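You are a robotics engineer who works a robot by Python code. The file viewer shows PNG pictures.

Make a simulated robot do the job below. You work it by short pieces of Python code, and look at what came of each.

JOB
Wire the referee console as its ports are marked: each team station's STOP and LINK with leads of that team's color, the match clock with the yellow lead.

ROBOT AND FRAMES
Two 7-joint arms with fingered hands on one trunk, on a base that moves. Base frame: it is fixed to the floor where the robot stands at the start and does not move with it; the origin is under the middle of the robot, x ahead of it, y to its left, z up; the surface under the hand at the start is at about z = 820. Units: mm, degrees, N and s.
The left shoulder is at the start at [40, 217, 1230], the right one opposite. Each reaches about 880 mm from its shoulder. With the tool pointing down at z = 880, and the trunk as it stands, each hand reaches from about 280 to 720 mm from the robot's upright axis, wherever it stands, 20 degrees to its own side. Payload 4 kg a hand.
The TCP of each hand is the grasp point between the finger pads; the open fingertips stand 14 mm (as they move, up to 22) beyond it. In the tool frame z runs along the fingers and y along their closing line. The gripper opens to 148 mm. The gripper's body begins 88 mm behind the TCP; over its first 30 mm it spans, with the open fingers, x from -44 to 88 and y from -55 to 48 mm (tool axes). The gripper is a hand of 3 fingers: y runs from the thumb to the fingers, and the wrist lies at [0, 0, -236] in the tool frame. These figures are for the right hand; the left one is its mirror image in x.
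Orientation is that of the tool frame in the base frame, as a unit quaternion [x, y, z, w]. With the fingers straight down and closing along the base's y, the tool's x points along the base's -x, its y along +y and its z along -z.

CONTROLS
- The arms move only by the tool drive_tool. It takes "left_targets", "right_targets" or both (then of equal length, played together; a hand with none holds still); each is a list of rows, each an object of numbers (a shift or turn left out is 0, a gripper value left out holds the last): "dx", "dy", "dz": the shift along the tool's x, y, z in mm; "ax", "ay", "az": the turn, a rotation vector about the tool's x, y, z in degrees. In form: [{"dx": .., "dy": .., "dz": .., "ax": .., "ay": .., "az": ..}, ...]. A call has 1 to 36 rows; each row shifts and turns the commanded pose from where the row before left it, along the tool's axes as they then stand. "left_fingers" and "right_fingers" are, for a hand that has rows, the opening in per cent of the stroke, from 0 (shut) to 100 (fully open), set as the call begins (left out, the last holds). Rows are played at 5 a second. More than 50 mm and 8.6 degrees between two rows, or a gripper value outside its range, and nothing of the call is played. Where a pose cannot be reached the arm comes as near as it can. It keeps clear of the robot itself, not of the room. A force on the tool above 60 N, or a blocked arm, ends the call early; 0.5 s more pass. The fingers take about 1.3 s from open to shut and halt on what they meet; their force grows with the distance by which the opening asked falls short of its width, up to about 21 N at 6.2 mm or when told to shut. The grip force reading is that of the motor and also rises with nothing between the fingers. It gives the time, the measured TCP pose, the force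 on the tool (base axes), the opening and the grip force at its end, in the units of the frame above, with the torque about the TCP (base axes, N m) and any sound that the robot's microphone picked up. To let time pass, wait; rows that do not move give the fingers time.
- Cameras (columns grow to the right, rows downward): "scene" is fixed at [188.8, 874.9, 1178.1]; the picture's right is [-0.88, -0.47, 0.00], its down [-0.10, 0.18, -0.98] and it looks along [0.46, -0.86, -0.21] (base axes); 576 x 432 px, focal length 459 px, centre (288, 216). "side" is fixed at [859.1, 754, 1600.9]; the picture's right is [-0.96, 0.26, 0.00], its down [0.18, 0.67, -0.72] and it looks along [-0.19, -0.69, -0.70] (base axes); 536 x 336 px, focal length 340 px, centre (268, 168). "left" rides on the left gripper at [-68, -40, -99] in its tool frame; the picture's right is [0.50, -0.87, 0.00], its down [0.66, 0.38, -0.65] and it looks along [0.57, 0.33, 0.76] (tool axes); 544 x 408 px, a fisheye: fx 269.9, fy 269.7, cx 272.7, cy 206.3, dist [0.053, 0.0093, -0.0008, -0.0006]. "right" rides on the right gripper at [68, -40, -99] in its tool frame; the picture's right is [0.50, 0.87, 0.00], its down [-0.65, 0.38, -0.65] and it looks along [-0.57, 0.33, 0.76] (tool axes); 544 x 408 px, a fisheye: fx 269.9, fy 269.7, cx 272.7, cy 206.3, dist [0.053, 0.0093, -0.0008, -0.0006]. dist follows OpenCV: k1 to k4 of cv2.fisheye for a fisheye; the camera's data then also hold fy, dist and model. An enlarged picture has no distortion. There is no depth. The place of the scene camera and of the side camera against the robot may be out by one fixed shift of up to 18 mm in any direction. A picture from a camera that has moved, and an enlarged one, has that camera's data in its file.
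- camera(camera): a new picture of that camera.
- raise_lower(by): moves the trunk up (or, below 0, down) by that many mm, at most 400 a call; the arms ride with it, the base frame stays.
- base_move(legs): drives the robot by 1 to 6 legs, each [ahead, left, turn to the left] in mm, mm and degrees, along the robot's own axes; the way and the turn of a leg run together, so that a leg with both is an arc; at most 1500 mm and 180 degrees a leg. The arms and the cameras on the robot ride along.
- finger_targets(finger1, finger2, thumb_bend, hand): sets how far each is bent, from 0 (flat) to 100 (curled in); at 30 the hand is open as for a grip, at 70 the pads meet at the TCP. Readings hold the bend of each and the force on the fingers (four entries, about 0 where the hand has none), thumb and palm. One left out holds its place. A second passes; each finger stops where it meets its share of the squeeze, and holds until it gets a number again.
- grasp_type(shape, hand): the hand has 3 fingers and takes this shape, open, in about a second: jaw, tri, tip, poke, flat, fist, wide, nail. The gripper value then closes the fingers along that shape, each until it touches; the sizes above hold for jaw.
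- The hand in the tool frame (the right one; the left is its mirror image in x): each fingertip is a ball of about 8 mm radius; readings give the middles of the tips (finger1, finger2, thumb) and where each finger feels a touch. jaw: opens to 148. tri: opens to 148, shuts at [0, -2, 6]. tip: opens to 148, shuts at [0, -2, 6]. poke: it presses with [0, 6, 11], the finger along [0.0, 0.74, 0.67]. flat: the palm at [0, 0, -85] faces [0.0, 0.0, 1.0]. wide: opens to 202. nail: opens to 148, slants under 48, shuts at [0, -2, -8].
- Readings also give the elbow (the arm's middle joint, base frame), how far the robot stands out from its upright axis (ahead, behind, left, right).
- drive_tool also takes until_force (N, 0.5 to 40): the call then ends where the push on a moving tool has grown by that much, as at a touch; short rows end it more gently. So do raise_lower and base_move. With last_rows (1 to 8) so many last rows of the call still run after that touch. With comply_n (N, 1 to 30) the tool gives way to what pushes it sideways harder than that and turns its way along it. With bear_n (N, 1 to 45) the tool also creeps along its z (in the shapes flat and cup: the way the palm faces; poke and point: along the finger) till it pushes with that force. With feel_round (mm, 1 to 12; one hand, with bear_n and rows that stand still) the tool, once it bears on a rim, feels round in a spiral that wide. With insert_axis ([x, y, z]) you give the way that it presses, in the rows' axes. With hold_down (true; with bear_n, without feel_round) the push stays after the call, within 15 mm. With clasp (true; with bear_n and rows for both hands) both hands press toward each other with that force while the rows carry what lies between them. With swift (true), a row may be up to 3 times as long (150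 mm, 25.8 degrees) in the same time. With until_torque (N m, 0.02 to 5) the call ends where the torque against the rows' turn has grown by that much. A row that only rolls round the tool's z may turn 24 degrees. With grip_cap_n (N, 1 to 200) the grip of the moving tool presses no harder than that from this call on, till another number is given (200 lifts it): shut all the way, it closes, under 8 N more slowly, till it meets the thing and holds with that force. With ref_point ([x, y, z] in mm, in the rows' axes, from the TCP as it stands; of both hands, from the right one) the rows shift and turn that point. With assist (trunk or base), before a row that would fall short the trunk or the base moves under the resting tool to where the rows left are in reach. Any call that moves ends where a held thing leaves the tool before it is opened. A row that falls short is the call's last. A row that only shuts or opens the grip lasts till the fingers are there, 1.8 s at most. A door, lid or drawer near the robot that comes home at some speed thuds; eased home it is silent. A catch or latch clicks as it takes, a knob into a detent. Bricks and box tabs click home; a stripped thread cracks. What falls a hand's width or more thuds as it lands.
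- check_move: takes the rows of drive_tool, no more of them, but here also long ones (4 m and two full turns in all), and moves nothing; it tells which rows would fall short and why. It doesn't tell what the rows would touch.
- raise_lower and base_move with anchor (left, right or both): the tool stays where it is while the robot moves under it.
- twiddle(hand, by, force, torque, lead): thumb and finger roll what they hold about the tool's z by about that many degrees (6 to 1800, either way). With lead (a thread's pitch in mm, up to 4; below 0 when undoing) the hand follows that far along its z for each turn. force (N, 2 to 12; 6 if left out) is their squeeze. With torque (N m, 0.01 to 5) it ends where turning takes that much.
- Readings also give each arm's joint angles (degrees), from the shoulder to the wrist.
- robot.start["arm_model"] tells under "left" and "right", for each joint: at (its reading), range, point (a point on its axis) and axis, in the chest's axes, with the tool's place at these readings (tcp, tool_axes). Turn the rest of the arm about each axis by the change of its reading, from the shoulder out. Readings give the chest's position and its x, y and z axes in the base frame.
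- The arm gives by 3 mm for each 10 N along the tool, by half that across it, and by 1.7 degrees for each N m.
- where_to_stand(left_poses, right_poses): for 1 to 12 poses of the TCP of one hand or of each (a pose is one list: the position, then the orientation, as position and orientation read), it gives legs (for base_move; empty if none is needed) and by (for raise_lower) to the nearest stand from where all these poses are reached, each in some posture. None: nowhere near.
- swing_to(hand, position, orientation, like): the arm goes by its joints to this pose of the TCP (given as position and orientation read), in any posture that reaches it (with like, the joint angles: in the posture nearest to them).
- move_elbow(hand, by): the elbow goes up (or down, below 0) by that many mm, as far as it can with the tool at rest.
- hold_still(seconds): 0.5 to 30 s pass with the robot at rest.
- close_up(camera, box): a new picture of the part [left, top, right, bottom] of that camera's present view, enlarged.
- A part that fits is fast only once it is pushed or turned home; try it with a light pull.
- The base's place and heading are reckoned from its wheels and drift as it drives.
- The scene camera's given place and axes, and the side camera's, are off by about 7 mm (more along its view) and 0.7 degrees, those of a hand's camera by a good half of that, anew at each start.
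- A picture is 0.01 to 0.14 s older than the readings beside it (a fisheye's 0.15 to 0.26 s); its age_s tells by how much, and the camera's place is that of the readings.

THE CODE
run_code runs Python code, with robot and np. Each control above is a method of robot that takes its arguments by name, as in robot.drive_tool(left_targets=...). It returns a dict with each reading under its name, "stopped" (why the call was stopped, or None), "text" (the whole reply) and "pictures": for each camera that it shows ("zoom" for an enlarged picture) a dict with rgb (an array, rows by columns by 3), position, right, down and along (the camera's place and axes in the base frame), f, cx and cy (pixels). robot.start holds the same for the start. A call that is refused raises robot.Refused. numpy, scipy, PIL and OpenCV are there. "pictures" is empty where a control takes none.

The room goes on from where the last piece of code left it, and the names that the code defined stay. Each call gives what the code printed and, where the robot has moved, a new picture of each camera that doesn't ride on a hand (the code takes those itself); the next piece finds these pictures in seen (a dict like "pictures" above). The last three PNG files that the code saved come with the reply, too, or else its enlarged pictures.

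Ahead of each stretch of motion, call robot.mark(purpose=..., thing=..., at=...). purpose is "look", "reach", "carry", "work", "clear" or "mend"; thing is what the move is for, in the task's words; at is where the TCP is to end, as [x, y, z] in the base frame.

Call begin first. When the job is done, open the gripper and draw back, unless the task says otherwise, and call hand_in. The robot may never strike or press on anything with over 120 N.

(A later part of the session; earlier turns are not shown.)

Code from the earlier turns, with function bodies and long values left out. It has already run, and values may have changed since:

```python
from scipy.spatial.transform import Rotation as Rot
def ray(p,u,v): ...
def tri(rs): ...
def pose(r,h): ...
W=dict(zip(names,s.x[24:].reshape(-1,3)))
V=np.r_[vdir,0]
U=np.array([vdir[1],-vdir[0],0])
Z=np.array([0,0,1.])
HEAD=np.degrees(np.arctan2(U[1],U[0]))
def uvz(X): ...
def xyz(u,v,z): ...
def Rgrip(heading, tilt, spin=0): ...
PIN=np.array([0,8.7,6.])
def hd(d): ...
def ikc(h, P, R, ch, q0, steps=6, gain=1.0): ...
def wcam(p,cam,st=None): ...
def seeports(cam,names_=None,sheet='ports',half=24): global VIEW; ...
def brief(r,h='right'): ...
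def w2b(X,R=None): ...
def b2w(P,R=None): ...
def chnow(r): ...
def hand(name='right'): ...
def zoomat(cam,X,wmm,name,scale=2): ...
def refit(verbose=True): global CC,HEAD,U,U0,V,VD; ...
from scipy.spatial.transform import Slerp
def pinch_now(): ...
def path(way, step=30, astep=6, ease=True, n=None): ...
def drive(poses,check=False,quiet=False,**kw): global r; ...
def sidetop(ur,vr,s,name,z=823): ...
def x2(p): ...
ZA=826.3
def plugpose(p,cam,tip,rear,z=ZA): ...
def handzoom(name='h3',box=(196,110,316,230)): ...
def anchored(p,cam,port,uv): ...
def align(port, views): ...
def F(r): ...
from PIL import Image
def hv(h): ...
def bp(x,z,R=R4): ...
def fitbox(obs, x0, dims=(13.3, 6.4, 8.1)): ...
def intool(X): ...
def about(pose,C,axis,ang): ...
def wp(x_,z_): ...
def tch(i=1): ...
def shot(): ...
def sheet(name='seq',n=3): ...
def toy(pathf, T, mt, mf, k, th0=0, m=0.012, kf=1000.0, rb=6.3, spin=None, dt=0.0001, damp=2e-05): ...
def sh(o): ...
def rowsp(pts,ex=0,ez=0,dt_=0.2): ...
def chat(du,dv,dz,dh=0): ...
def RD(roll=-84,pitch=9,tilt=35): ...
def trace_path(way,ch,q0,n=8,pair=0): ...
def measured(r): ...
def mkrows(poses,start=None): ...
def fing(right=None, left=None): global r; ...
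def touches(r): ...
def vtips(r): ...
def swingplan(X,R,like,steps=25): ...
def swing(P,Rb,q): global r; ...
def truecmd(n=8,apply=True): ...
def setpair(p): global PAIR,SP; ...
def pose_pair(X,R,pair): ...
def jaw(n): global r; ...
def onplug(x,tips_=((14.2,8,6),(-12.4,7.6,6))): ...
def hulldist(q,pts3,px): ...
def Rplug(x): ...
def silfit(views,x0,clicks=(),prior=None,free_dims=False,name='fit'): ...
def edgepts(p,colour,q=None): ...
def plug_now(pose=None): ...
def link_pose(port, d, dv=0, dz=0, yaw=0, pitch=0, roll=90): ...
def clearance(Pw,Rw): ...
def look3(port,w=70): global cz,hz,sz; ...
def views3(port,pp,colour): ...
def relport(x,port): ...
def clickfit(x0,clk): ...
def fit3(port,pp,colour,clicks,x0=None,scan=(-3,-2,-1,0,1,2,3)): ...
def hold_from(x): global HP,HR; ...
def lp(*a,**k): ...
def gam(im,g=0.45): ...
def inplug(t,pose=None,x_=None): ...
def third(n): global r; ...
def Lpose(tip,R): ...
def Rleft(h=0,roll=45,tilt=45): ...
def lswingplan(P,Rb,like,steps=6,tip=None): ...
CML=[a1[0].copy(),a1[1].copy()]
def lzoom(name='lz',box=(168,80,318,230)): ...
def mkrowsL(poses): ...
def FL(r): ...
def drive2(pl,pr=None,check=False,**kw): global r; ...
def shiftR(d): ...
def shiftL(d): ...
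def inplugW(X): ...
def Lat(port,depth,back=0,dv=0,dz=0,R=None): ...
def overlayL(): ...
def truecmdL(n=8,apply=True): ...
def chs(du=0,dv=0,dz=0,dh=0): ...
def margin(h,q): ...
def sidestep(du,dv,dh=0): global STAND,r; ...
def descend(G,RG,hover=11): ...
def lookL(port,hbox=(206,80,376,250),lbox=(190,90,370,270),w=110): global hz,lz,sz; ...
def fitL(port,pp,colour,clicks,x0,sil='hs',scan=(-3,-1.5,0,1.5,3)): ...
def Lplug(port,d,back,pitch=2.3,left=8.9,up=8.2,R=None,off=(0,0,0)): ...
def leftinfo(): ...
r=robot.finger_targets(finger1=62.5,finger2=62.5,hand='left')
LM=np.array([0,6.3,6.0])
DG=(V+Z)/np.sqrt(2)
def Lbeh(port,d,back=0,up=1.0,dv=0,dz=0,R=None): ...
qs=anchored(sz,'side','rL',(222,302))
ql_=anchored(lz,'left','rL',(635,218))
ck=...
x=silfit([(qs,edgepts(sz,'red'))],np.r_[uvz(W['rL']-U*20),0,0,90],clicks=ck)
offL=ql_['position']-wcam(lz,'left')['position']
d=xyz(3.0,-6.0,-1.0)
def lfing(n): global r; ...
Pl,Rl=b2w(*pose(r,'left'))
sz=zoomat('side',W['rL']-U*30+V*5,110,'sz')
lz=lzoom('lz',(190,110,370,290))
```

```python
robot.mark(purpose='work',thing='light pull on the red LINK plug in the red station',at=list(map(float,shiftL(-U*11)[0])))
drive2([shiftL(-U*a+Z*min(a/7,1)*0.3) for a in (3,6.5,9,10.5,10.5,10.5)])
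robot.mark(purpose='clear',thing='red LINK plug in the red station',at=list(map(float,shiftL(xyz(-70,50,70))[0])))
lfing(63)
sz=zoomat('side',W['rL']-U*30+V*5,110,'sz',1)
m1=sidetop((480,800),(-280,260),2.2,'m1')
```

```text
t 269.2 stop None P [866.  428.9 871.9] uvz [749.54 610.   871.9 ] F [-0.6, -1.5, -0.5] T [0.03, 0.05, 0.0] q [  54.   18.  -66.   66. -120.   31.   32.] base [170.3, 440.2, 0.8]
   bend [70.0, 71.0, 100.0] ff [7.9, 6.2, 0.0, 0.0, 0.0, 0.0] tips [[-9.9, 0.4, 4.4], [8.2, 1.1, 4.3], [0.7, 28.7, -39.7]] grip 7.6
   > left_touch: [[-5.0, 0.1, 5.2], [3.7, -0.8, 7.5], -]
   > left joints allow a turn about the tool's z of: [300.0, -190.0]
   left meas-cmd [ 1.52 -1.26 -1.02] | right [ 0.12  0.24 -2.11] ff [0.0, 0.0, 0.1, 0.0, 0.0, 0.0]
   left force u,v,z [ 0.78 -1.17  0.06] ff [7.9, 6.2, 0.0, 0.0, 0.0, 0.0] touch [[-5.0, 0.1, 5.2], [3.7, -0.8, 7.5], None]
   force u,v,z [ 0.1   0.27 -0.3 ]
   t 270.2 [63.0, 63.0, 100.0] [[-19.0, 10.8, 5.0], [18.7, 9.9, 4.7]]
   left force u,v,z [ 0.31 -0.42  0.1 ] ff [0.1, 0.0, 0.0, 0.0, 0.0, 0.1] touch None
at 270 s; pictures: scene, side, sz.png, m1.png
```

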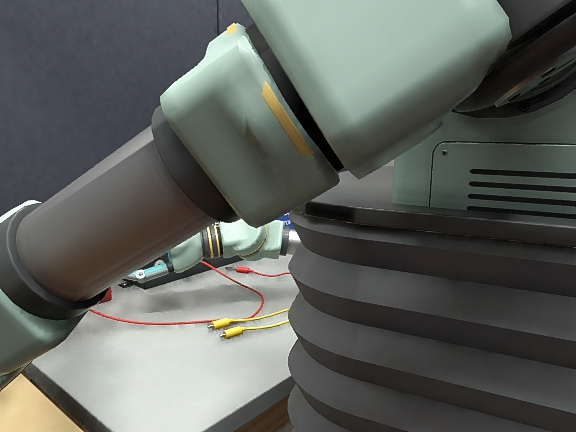

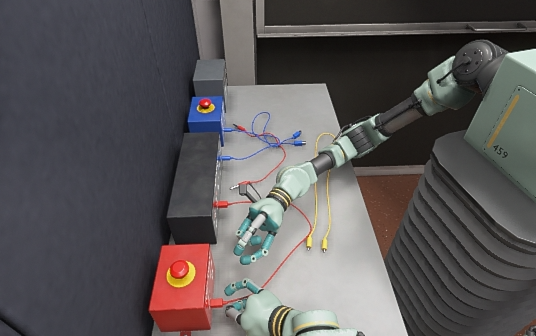

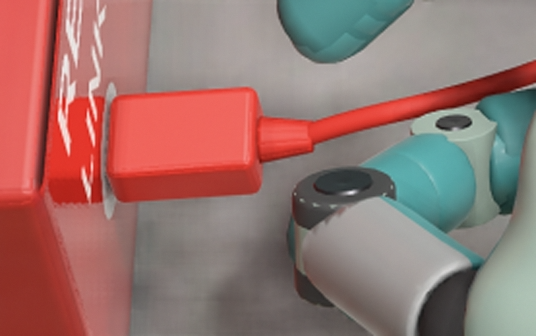

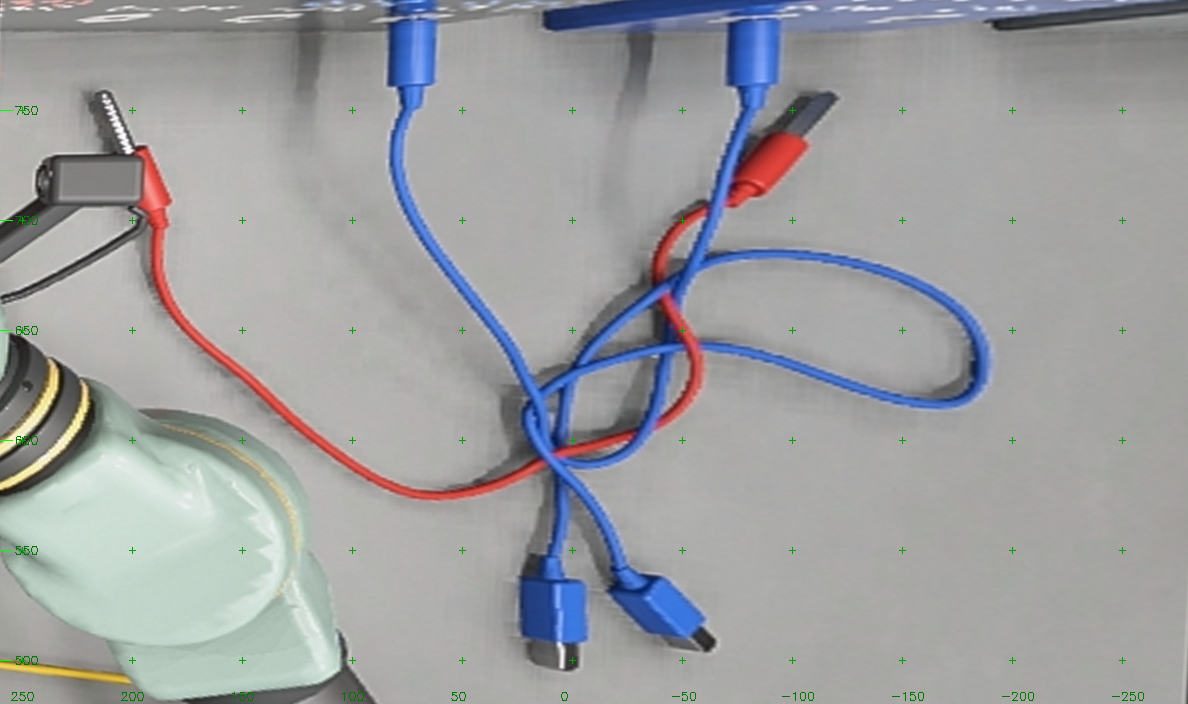

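```python
m2=sidetop((560,740),(-110,70),6,'m2'); a=zoomat('side',xyz(635,-20,826),190,'a1')
```

```text
at 270 s; pictures: m2.png, a1.png
```

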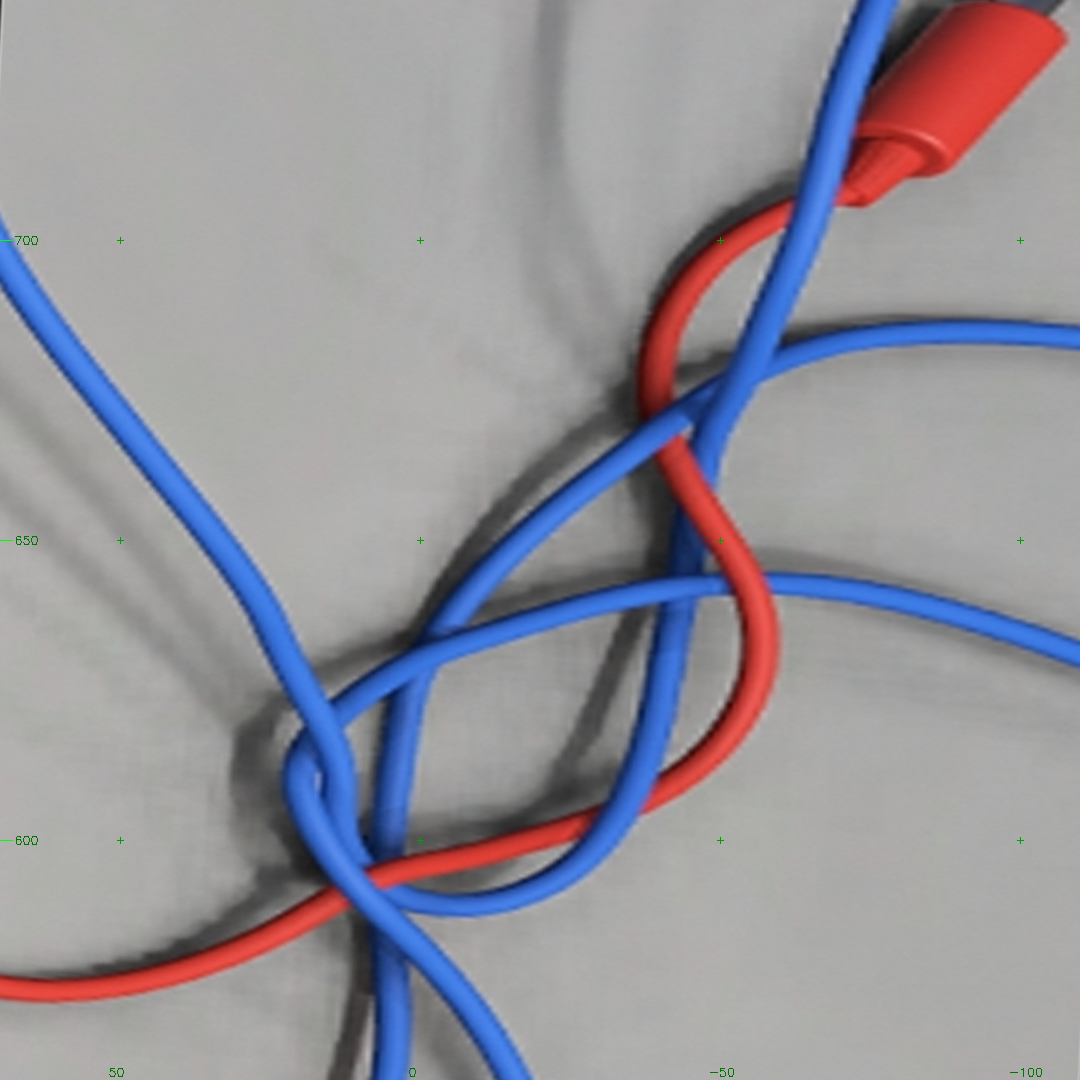

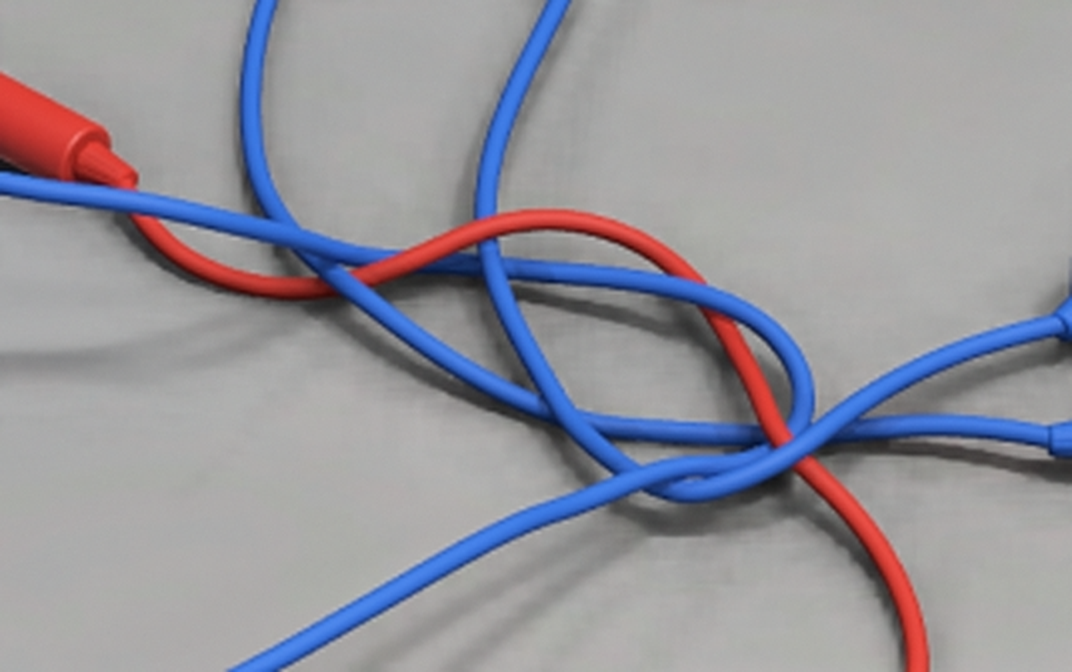

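```python
truecmd(); truecmdL(); setpair(0)
T2=xyz(757.5,211,826.8); a2=hv(19); G=T2-a2*48; G[2]=829.9; RG=Rgrip(HEAD+19,35); HOV=G-a2*14+Z*40
X0,R0=pinch_now(); print(uvz(X0),np.degrees((Rot.from_matrix(RG@R0.T)).magnitude()))
SL=Slerp([0,1],Rot.from_matrix([R0,RG]))
pr=path([(xyz(690,360,925),SL(0.55).as_matrix()),(HOV,RG)],step=30,astep=7.5); n=len(pr); print(n)
P0,RL0=b2w(*CML); tipL=P0+RL0@LM
def pathL(way,n):
    from scipy.interpolate import PchipInterpolator
    P0,R0=b2w(*CML); Xs=np.array([P0+R0@LM]+[w[0] for w in way]); Rs=Rot.from_matrix([R0]+[w[1] for w in way])
    seg=[max(np.linalg.norm(Xs[i+1]-Xs[i])**0.6,1e-3) for i in range(len(way))]; T=np.r_[0,np.cumsum(seg)]
    t=np.arange(1,n+1)/n; t=np.clip((0.4*t+0.6*(3*t**2-2*t**3))*T[-1],0,T[-1])
    Xi=PchipInterpolator(T,Xs)(t) if len(way)>1 else Xs[0]+(Xs[1]-Xs[0])*(t/T[-1])[:,None]
    return [w2b(x_-R@LM,R) for x_,R in zip(Xi,Slerp(T,Rs)(t).as_matrix())]
pl=pathL([(tipL+xyz(-10,18,18),RL0),(xyz(600,745,1085),RL0)],min(n,16)); pl+= [pl[-1]]*(n-len(pl))
drive2(pl,pr,check=True)
ch=chnow(r); q=np.array(r['right_joint angles'])
for p_ in pr[::3]+[pr[-1]]:
    Pw,Rw=b2w(*p_); q,e,el=ikc('right',p_[0],p_[1],ch,q,2); print(uvz(Pw+Rw@PIN).round(),'cam',uvz(Pw+Rw@np.array([68,-40,-99])).round(),q.round(),round(e,1),uvz(b2w(el)).round())
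q,e,el=ikc('left',*pl[-1],ch,np.array(r['left_joint angles']),2); print(q.round(),e,uvz(b2w(el)).round())
```

```text
true cmd - CMD [-0.96  0.68 -0.32] sd 0.25
   true left cmd - CML [ 0.04  0.47 -0.07] sd 0.28
[721.25 507.7  919.55] 64.03331035979609
14
check: every row is in reach
left fingertips at the last pose, as now bent (base frame): [[756.0, 621.0, 1071.0], [750.0, 595.0, 1098.0], [712.0, 632.0, 1099.0]]
right fingertips at the last pose, as now bent (base frame): [[715.0, 62.0, 924.0], [729.0, 61.0, 870.0], [754.0, 49.0, 885.0]]
[717. 494. 921.] cam [703. 383. 996.] [  25.   29.  -32.   92. -122.   22.  -43.] 0.1 [352. 131. 945.]
[699. 429. 924.] cam [ 684.  328. 1012.] [  17.   28.  -17.  107. -152.   50.  -26.] 0.1 [317. 122. 928.]
[690. 347. 925.] cam [ 678.  259. 1025.] [  25.   48.  -31.  114. -162.   62.    6.] 0.4 [ 348.   31. 1009.]
[690. 266. 905.] cam [ 685.  187. 1014.] [  27.   56.  -33.  112. -157.   68.    9.] 0.2 [ 346.   -5. 1049.]
[696. 204. 877.] cam [698. 132. 990.] [  30.   60.  -37.  104. -151.   71.    8.] 0.2 [ 348.  -17. 1071.]
[699. 191. 870.] cam [702. 120. 984.] [  32.   61.  -40.  102. -149.   70.    8.] 0.2 [ 351.  -20. 1079.]
[  67.   56.  -62.  109. -113.   49.   42.] 0.15406057694470093 [ 194. 1002. 1155.]
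at 270 s; pictures: scene, side
```

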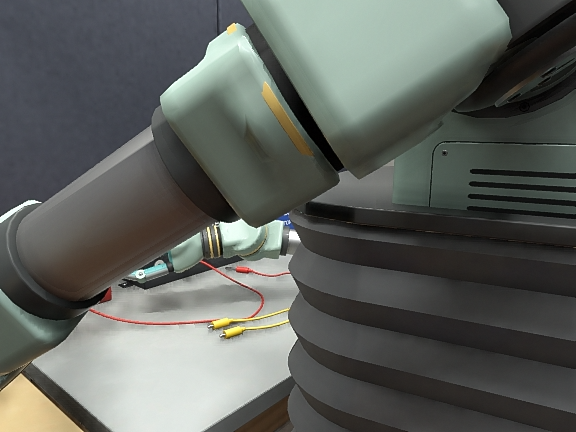

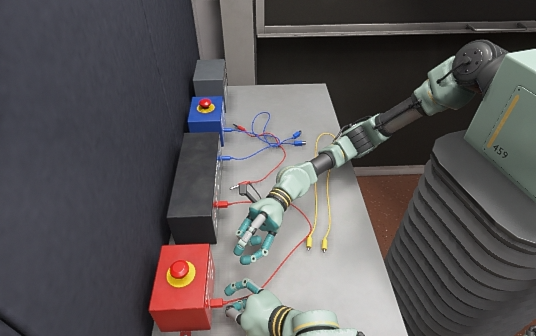

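```python
robot.mark(purpose='reach',thing='free plug of the red STOP lead',at=list(map(float,w2b(G-RG@PIN))))
drive2(pl,pr,right_fingers=17); brief(r)
r=robot.finger_targets(finger1=62.5,finger2=62.5,thumb_bend=100,hand='right'); print(r['right_bend'],r['right_fingertips'])
seeports('right',half=34,sheet=None); pf=hand(); hz=zoomat('right',T2-a2*32,110,'hz')
```

```text
t 274.4 stop None P [ 757.5  616.4 1090.3] uvz [ 602.22  768.82 1090.3 ] F [-0.4, 0.4, 0.0] T [0.01, -0.01, -0.03] q [  65.   56.  -58.  109. -113.   52.   40.] base [170.1, 440.2, 0.8]
   bend [63.0, 63.0, 100.0] ff [0.1, 0.0, 0.1, 0.0, 0.0, 0.0] tips [[-19.0, 10.8, 5.0], [18.5, 10.5, 5.6], [-0.6, 29.1, -38.8]] grip 0.1
   > left joints allow a turn about the tool's z of: [220.0, -180.0]
   > right joints allow a turn about the tool's z of: [190.0, -200.0]
   left meas-cmd [ 0.18  1.8  -0.85] | right [-0.28 -0.67 -0.66] ff [0.1, 0.1, 0.0, 0.0, 0.0, 0.0]
   left force u,v,z [-0.48  0.3   0.  ] ff [0.1, 0.0, 0.1, 0.0, 0.0, 0.0] touch None
   force u,v,z [-0.1  -0.02  0.7 ]
t 274.4 stop None P [733.6  46.8 880. ] uvz [705.03 208.07 880.  ] F [-0.1, 0.0, 0.7] T [0.04, 0.02, 0.0] q [  22.   52.  -20.  103. -157.   83.   -6.] base [170.1, 440.2, 0.8]
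   bend [63.0, 63.0, 63.0] ff [0.1, 0.1, 0.0, 0.0, 0.0, 0.0] tips [[18.2, 10.2, 6.1], [-18.1, 10.0, 6.2], [0.9, -19.8, 5.7]] grip 0.0
   > left joints allow a turn about the tool's z of: [220.0, -180.0]
   > right joints allow a turn about the tool's z of: [190.0, -200.0]
[62.0, 62.0, 100.0] [[20.3, 11.6, 6.3], [-20.9, 11.5, 6.0], [0.9, 27.7, -36.1]]
right [('rS', [0.34, -1.29], (87, 12.18)), ('cRS', [0.74, -1.86], (90, 12.23)), ('cC', [0.13, -2.17], (90, 12.2)), ('cBL', [-0.46, -2.26], (90, 12.18))]
at 276 s; pictures: scene, side, right.png, hz.png
```

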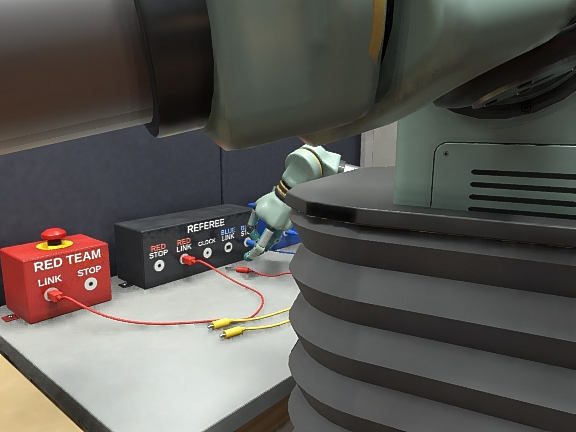

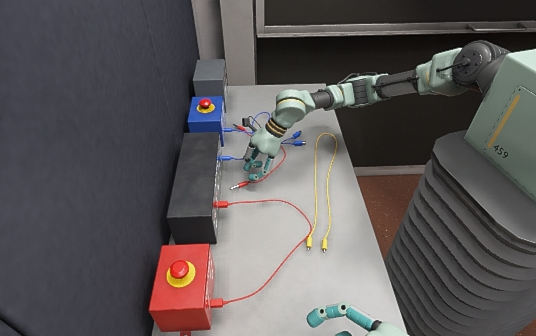

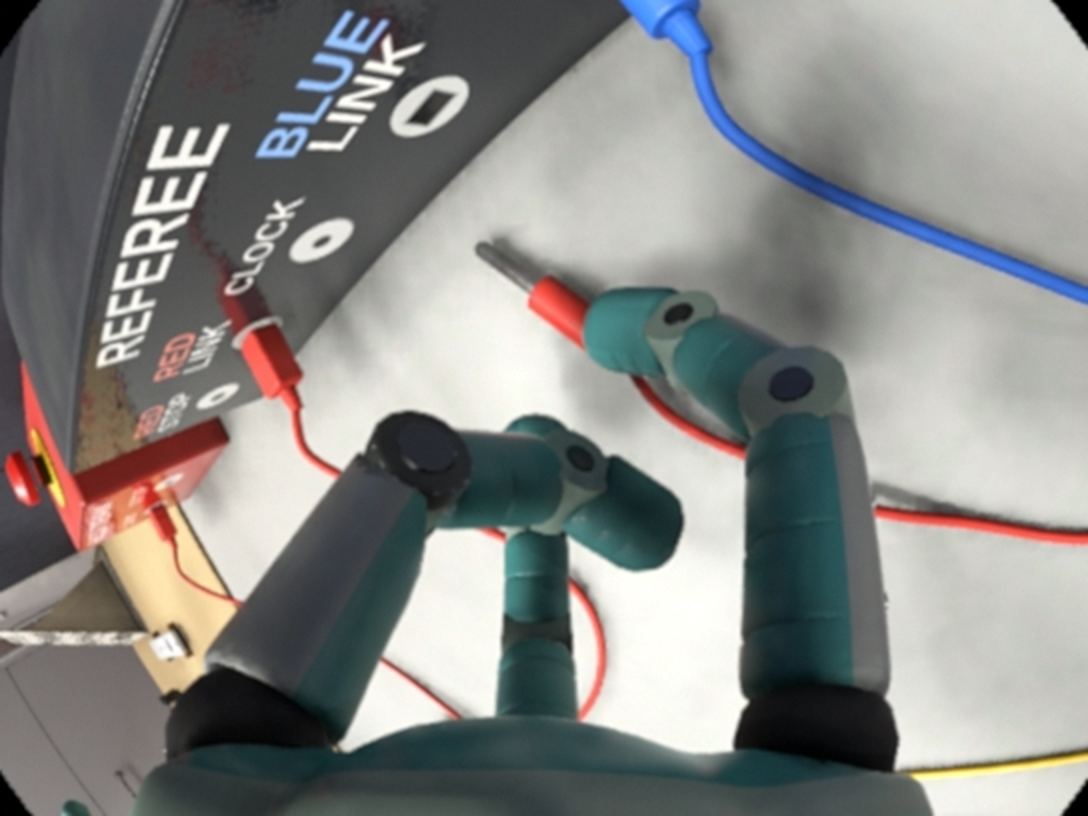

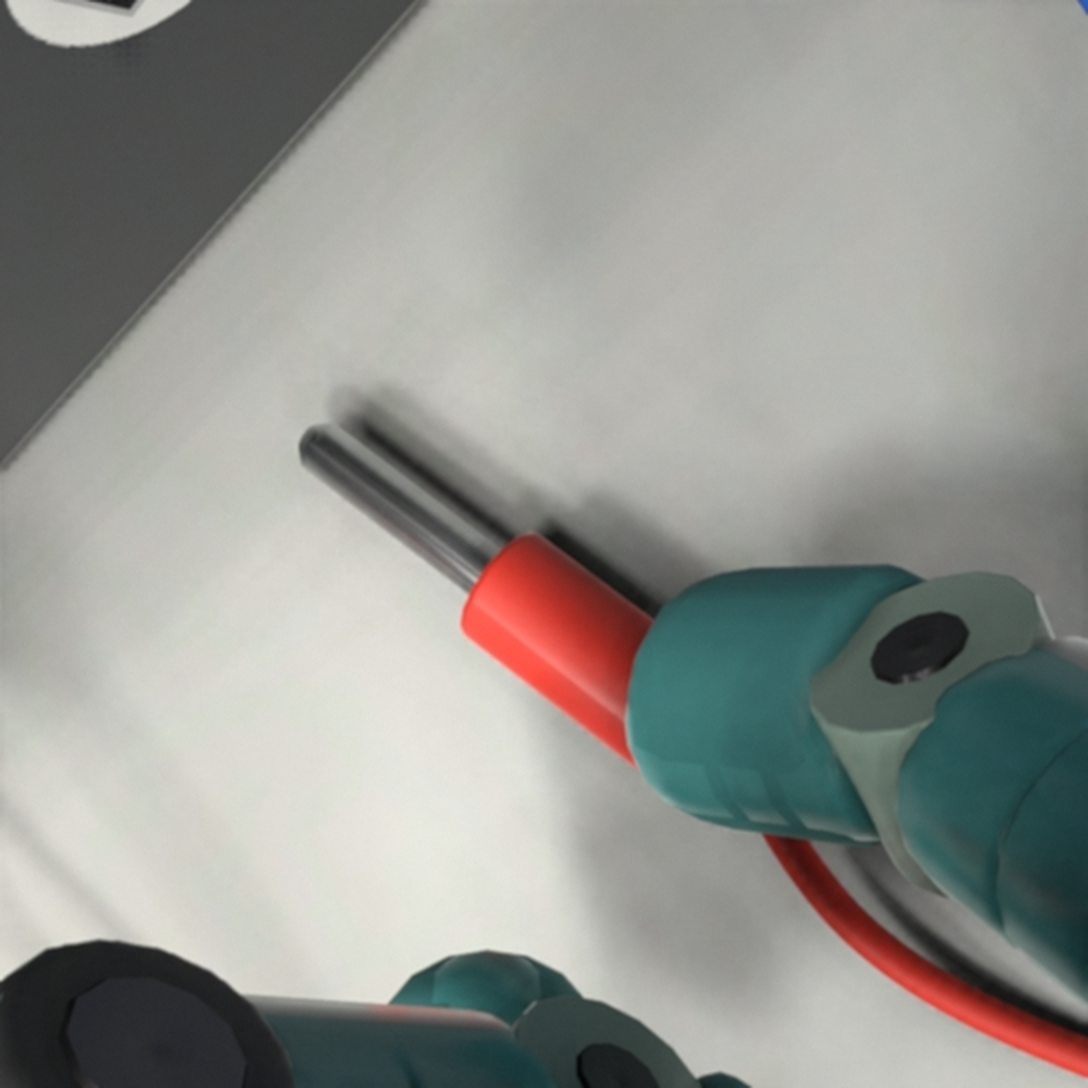

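```python
refit(); print(ZA)
T,a=plugpose(hz,'right',(309,438),(645,693),z=826.9)
sz=zoomat('side',T-a*32,100,'sz'); cz=zoomat('scene',T-a*32,100,'cz')
Pw,Rw=b2w(*measured(r)); print('pinch meas',uvz(Pw+Rw@PIN),'cmd',uvz(pinch_now()[0]))
```

```text
rms 0.45 right [ 2.28 -0.03 -2.91  0.03  0.16  0.42] scene [ 3.47 14.11  2.68  0.04  0.26 -0.48] side [-0.02  1.98  1.66  0.1  -0.05  0.27]
drift [ -4.97 -14.86   0.05] U0 785.67 head -12.79 portz 864.37 last view [-0.75  0.05 -0.22 -0.    0.   -0.06]
826.3
tip [757.64 217.47 826.9 ] heading 24.2 len 50.2
pinch meas [699.28 190.94 869.25] cmd [699.69 191.59 869.9 ]
at 276 s; pictures: sz.png, cz.png
```

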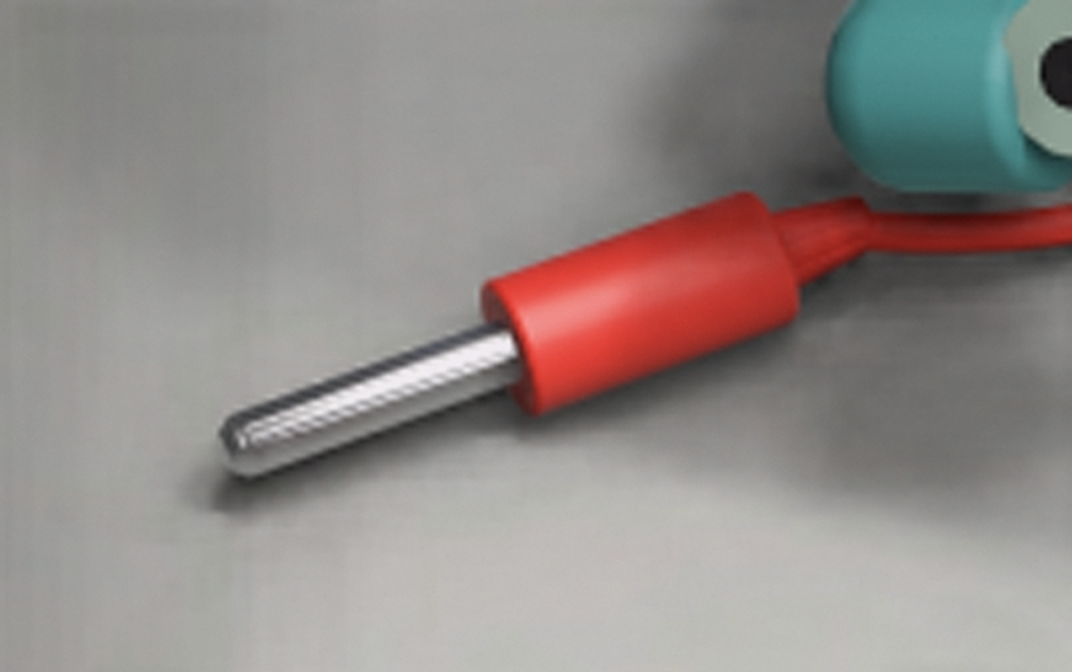

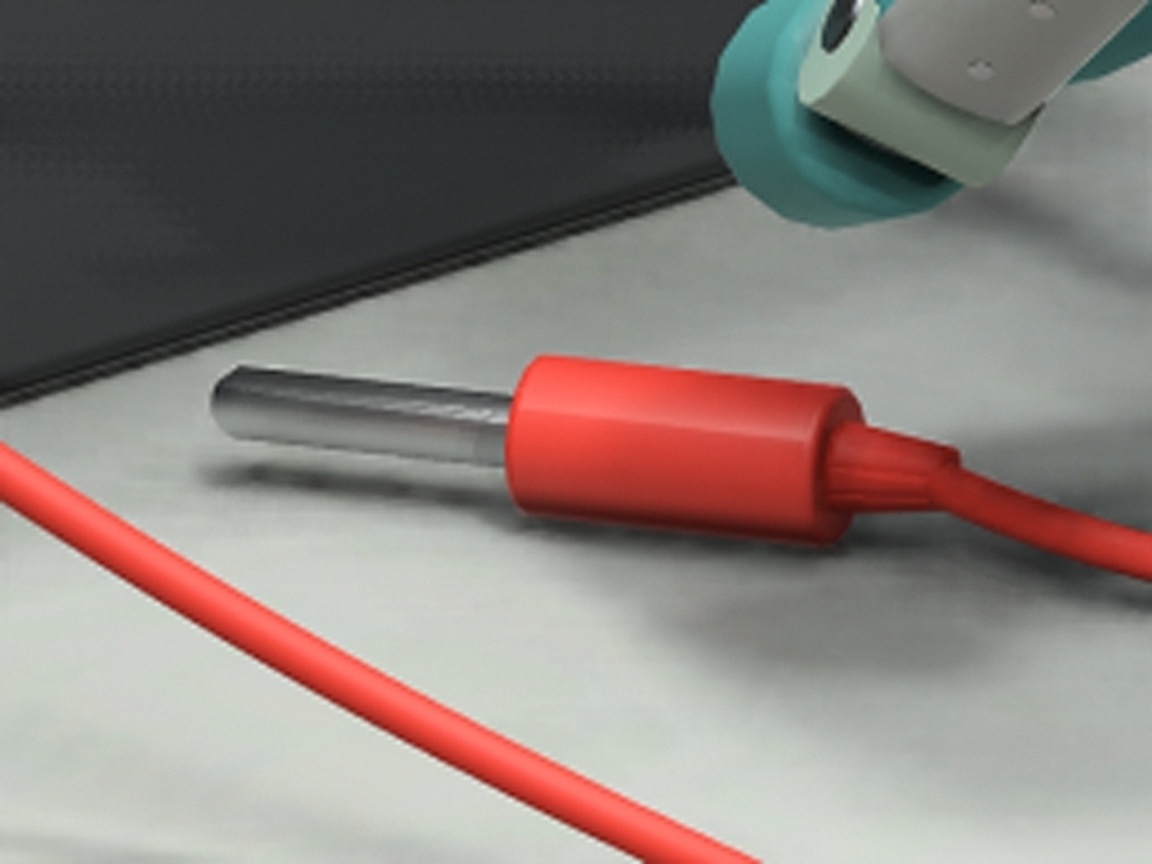

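```python
qs,qc,qh=wcam(sz,'side'),wcam(cz,'scene'),wcam(hz,'right')
T3,e=tri([ray(qs,224,447),ray(qc,216,402),ray(qh,307,437)]); E3,e2=tri([ray(qs,866,224),ray(qc,945,479)])
print(uvz(T3),e,uvz(E3),e2,np.linalg.norm(T3-E3),hd(T3-E3)-HEAD)
Th,ah=plugpose(hz,'right',(307,437),(645,693),z=T3[2])
```

```text
[758.26 217.98 826.65] [0.6296956434219908, 0.7119069442043627, 0.286315499155159] [696.48 191.45 826.99] [0.24634577016636192, 0.24634577016634968] 67.2349127964284 23.24517982027818
tip [757.97 217.8  826.65] heading 24.2 len 50.6
at 276 s; pictures: none, as the robot has not moved
```

```python
a=hv(23.7); T=xyz(758.1,217.9,826.8); G=T-a*48; G[2]=829.9; RG=Rgrip(HEAD+23.7,35)
descend(G,RG); F(r)
def rfing(n):
    global r
    r=robot.finger_targets(finger1=float(n),finger2=float(n),hand='right'); print('   t',r['time'],r['right_bend'],r['right_fingertips'][:2],'ff',r['right_finger forces']); touches(r); F(r)
Pw,Rw=b2w(*measured(r)); X=Pw+Rw@PIN; print('lateral',(X-T)@np.cross(Z,a),'z',X[2])
if abs((X-T)@np.cross(Z,a))<2.2 and X[2]<831.3 and not r['stopped']: rfing(73)
hz=handzoom('hz',(196,110,346,260)); cz=zoomat('scene',T-a*36,100,'cz')
```

```text
t 278.5 stop None P [747.9  49.5 840.6] uvz [718.39 213.81 840.6 ] F [0.3, 0.3, 2.0] T [0.04, -0.01, 0.02] q [  23.   48.  -21.   94. -153.   76.  -14.] base [170.1, 440.2, 0.8]
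   bend [62.0, 62.0, 100.0] ff [0.3, 1.1, 0.1, 0.0, 0.1, 0.0] tips [[20.3, 11.6, 6.3], [-19.0, 11.3, 6.4], [0.4, 27.8, -37.9]] grip 0.5
   > right_touch: [[16.5, 14.0, 14.1], [-15.3, 15.3, 14.8], -]
   > right joints allow a turn about the tool's z of: [200.0, -250.0]
   pinch uvz [713.78 197.79 831.21] meas-cmd [-0.52 -0.74  1.31] rot [0.25 0.12 0.25]
   touch f1 x 16.5 down 19.6 fwd -3.4
   touch f2 x -15.3 down 20.9 fwd -4.0
[[20.3, 11.6, 6.3], [-19.0, 11.3, 6.4], [0.4, 27.8, -37.9]]
   force u,v,z [0.23 0.36 2.  ]
lateral -0.6011548796363151 z 831.2140304346582
   t 279.9 [67.0, 66.0, 100.0] [[10.9, 6.1, 7.4], [-14.4, 6.0, 7.3]] ff [2.6, 2.5, 0.1, 0.1, 0.0, 0.1]
   touch f1 x 5.2 down 11.0 fwd -0.7
   touch f2 x -8.3 down 11.5 fwd -1.3
   force u,v,z [-0.11 -0.25  0.48]
at 280 s; pictures: scene, side, hz.png, cz.png
```

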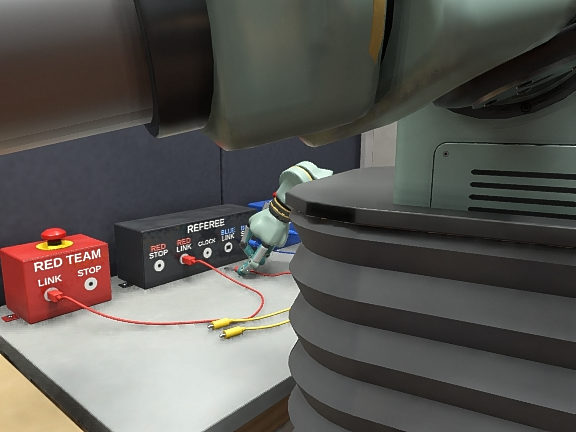

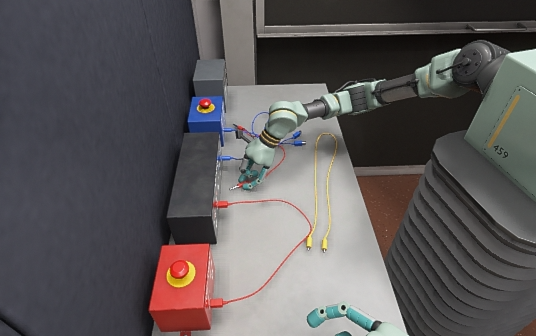

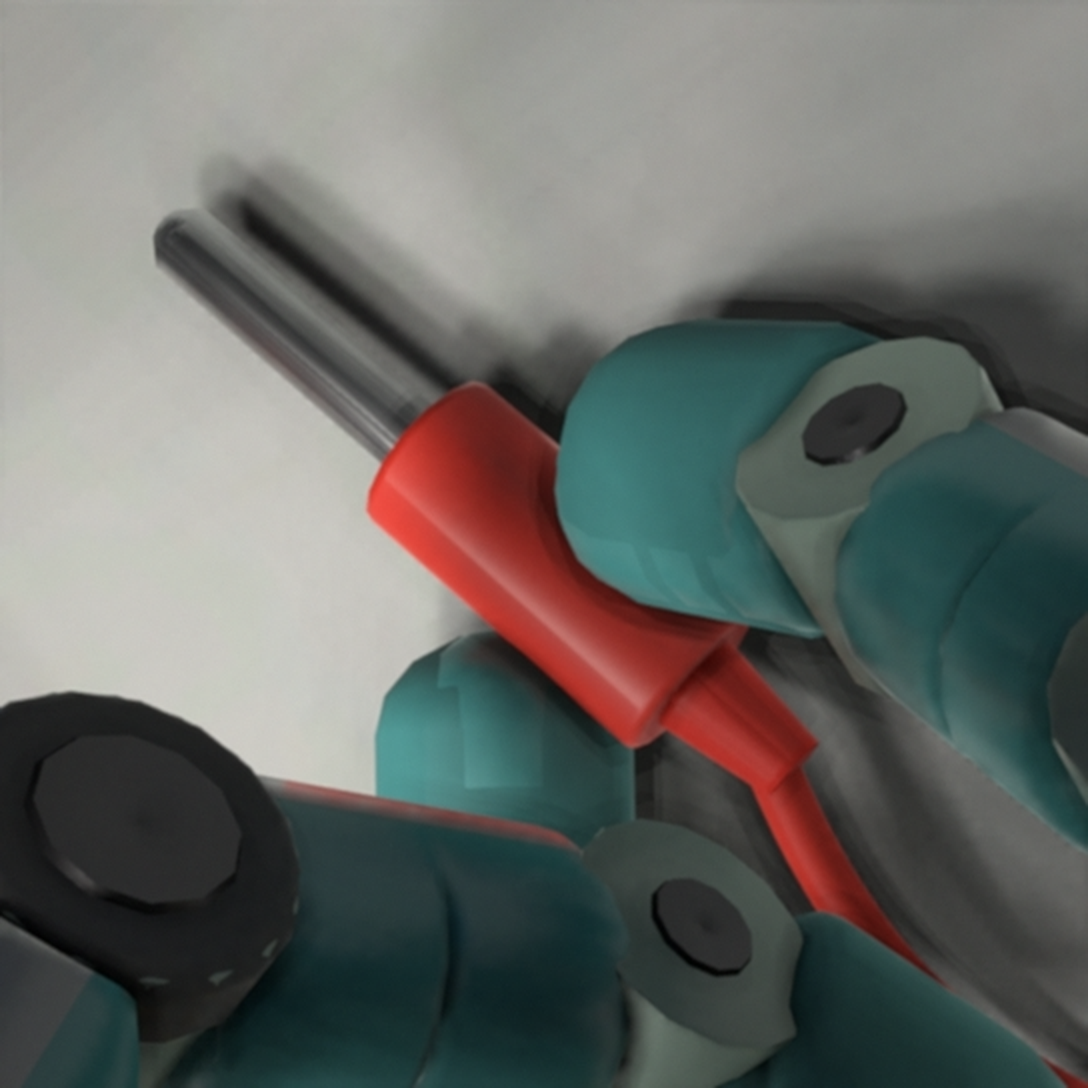

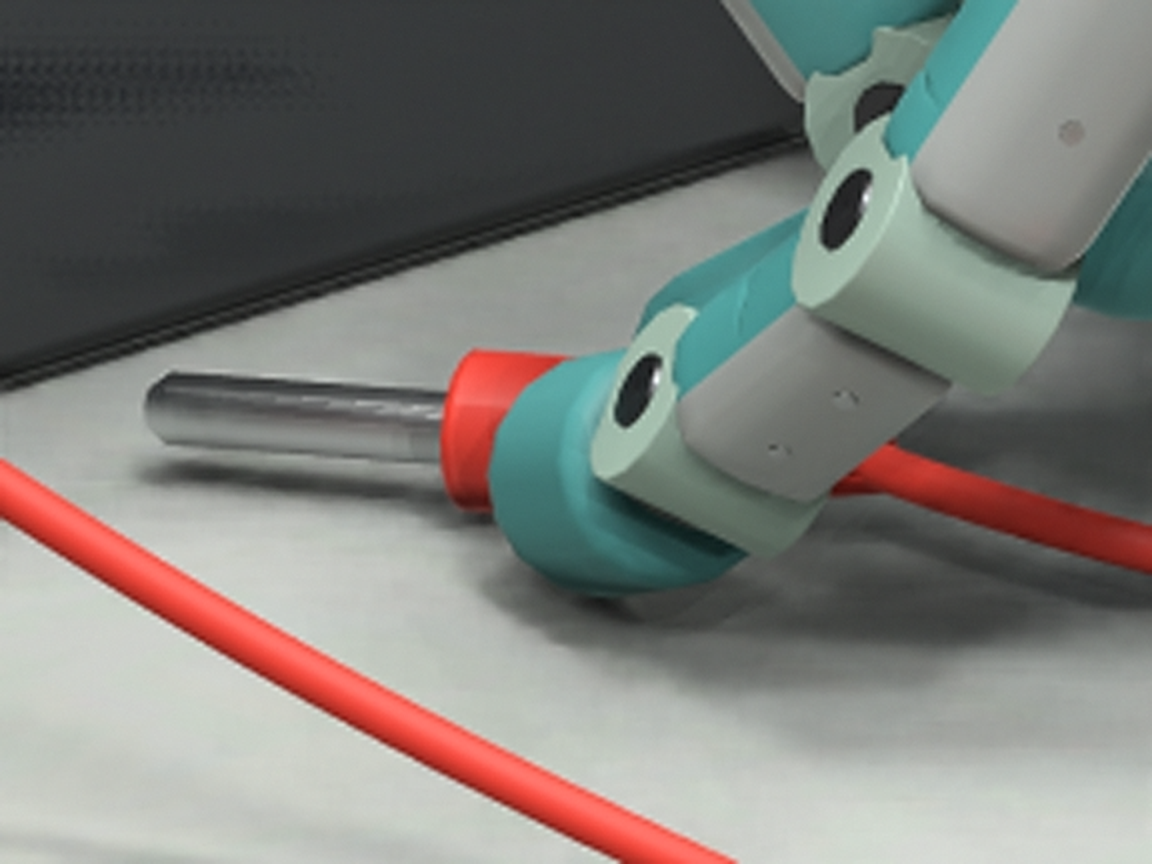

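```python
import inspect, time
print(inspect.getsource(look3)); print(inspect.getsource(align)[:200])
p=robot.camera(camera='side')['pictures']['side']; Image.fromarray(p['rgb']).resize((1072,672),Image.LANCZOS).save('a.png')
sidetop((380,800),(-220,560),1.6,'b')
hand('c')
X,R=pinch_now(); print(uvz(X))
```

```text
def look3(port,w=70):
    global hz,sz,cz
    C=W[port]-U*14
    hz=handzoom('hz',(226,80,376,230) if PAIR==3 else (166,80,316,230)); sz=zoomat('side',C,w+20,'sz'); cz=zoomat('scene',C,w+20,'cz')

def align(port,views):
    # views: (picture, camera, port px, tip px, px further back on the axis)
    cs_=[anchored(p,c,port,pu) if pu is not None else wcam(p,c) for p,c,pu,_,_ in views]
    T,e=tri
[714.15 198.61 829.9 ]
at 280 s; pictures: a.png, b.png, c.png
```

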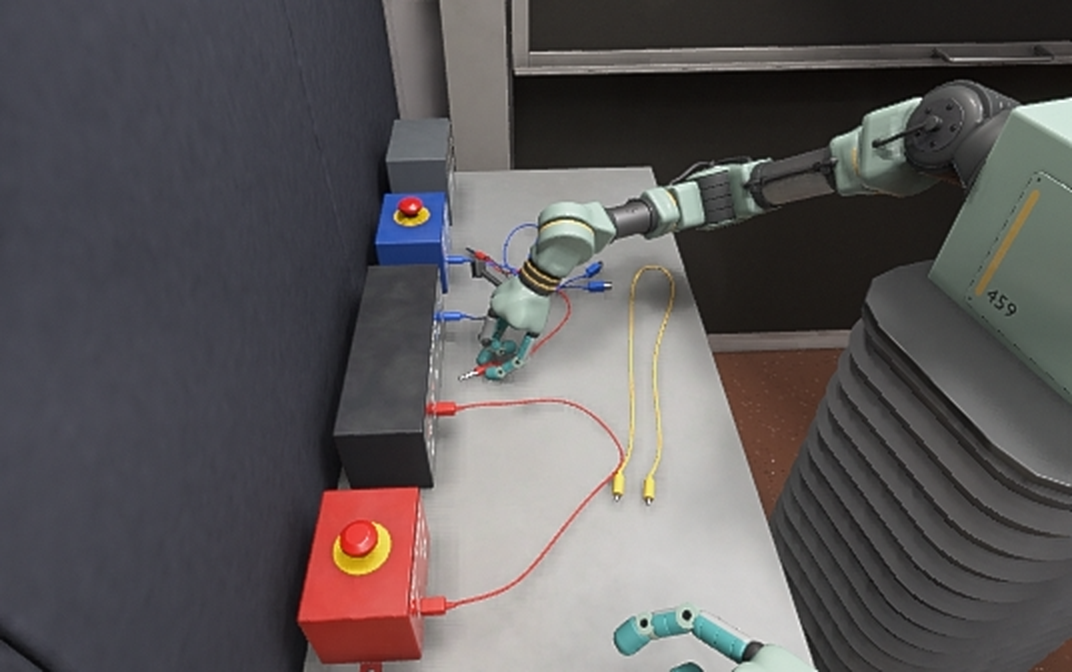

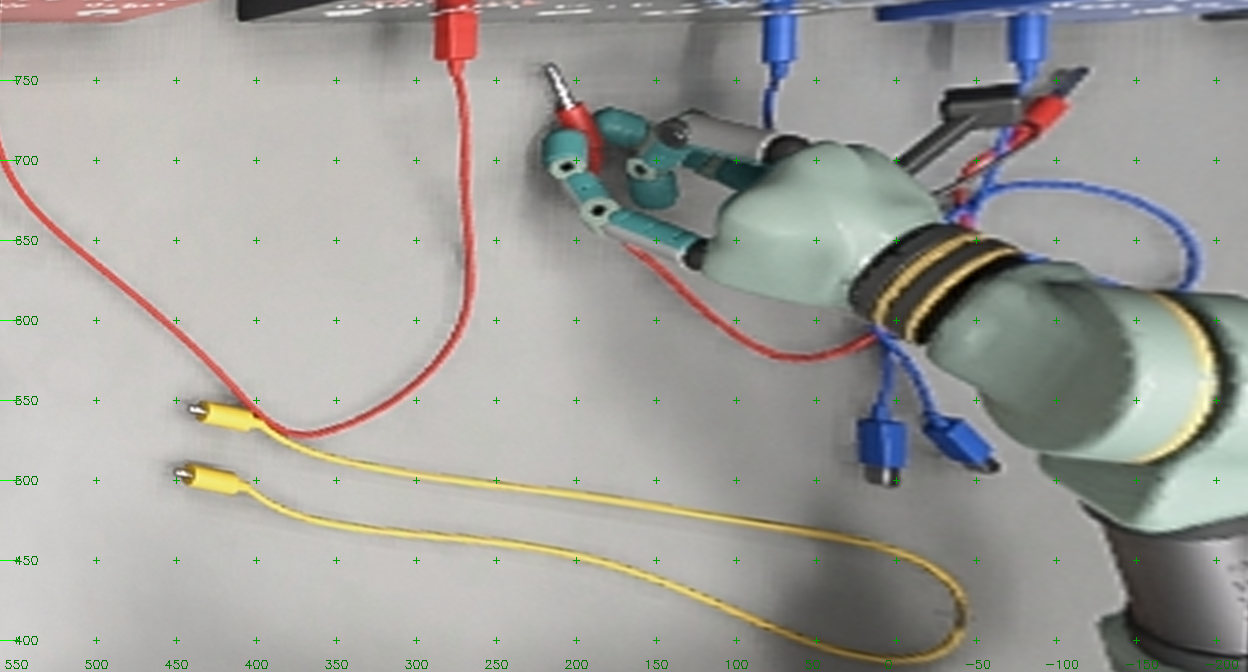

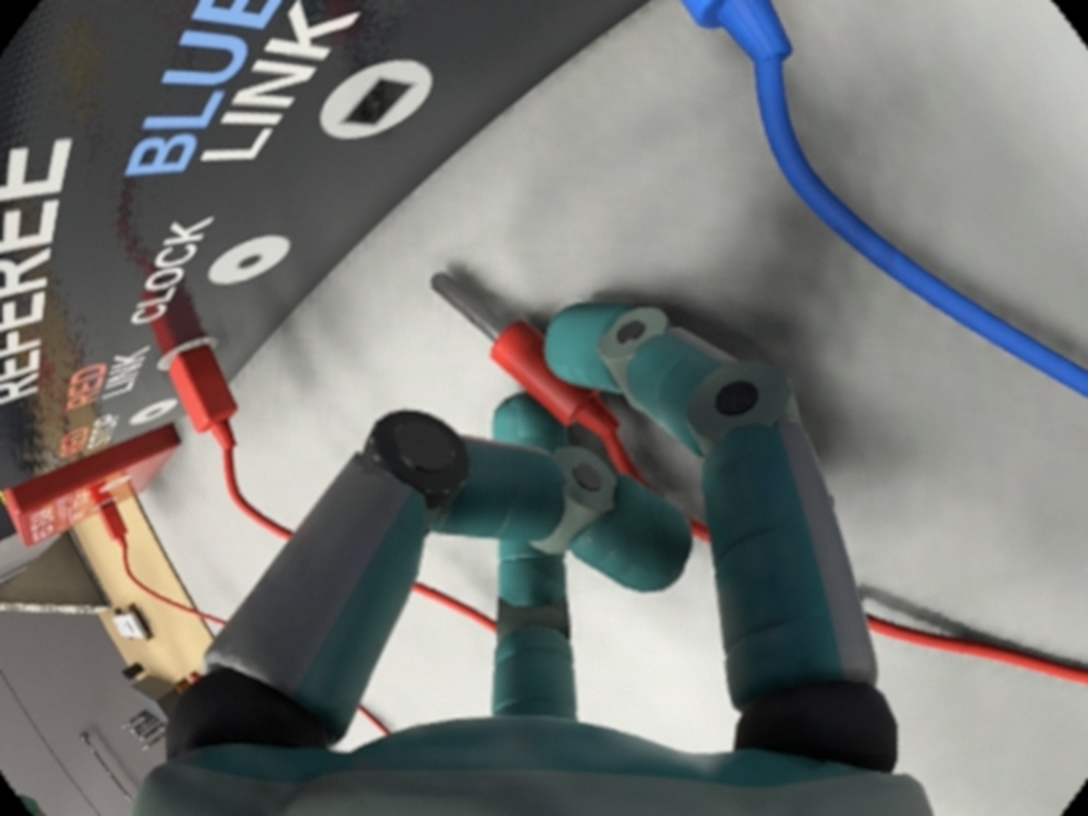

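```python
robot.mark(purpose='carry',thing='red STOP lead',at=list(map(float,w2b(W['rS']-U*62+Z*2.5))))
way=[(xyz(703,198,846),Rgrip(HEAD+30,35)),(xyz(660,225,857),Rgrip(HEAD+55,35)),(xyz(640,285,858),Rgrip(HEAD+72,35))]
ps=path(way,step=18,astep=6); print(len(ps))
drive(ps,check=True)
way2=way+[(xyz(630,450,856),Rgrip(HEAD+78,35)),(xyz(630,680,850),Rgrip(HEAD+78,35))]
drive(path(way2,step=30,astep=6),check=True)
print(uvz(b2w(pose(r,'left')[0])))
```

```text
11
check: every row is in reach
right fingertips at the last pose, as now bent (base frame): [[704.0, 147.0, 859.0], [682.0, 160.0, 859.0], [672.0, 115.0, 883.0]]
check: every row is in reach
right fingertips at the last pose, as now bent (base frame): [[780.0, 536.0, 851.0], [757.0, 546.0, 851.0], [752.0, 501.0, 875.0]]
[ 600.32  753.88 1090.1 ]
at 280 s; pictures: scene, side
```

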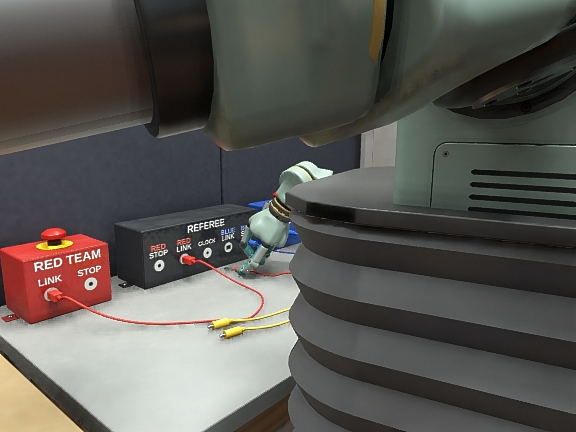

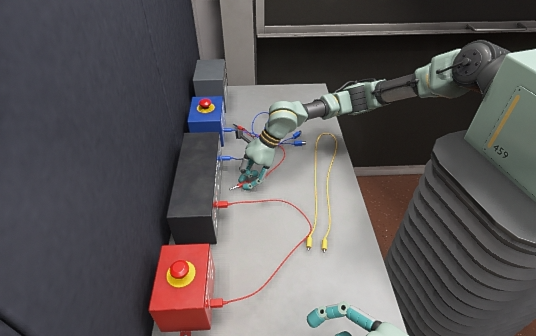

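```python
drive(ps); touches(r); F(r)
sidetop((450,800),(-220,340),2.0,'b'); hand('c')
zoomat('side',xyz(650,-30,825),260,'a',2)
```

```text
t 283.4 stop None P [694.3 153.1 868.1] uvz [643.19 302.98 868.1 ] F [0.3, 0.6, 0.0] T [0.01, -0.03, 0.04] q [  31.   53.  -33.   96. -123.   80.  -60.] base [170.1, 440.2, 0.8]
   bend [67.0, 66.0, 100.0] ff [2.7, 2.5, 0.1, 0.1, 0.0, 0.1] tips [[10.9, 6.1, 7.4], [-13.8, 4.7, 7.5], [0.4, 27.8, -37.9]] grip 2.7
   > right_touch: [[4.9, 7.2, 8.9], [-7.2, 5.8, 8.5], -]
   > right joints allow a turn about the tool's z of: [260.0, -120.0]
   pinch uvz [641.2  283.63 858.82] meas-cmd [ 0.87 -1.59  0.82] rot [-0.04  0.1   0.25]
   touch f1 x 4.9 down 11.4 fwd -0.8
   touch f2 x -7.2 down 10.3 fwd 0.1
   force u,v,z [0.16 0.65 0.  ]
at 283 s; pictures: scene, side, b.png, c.png, a.png
```

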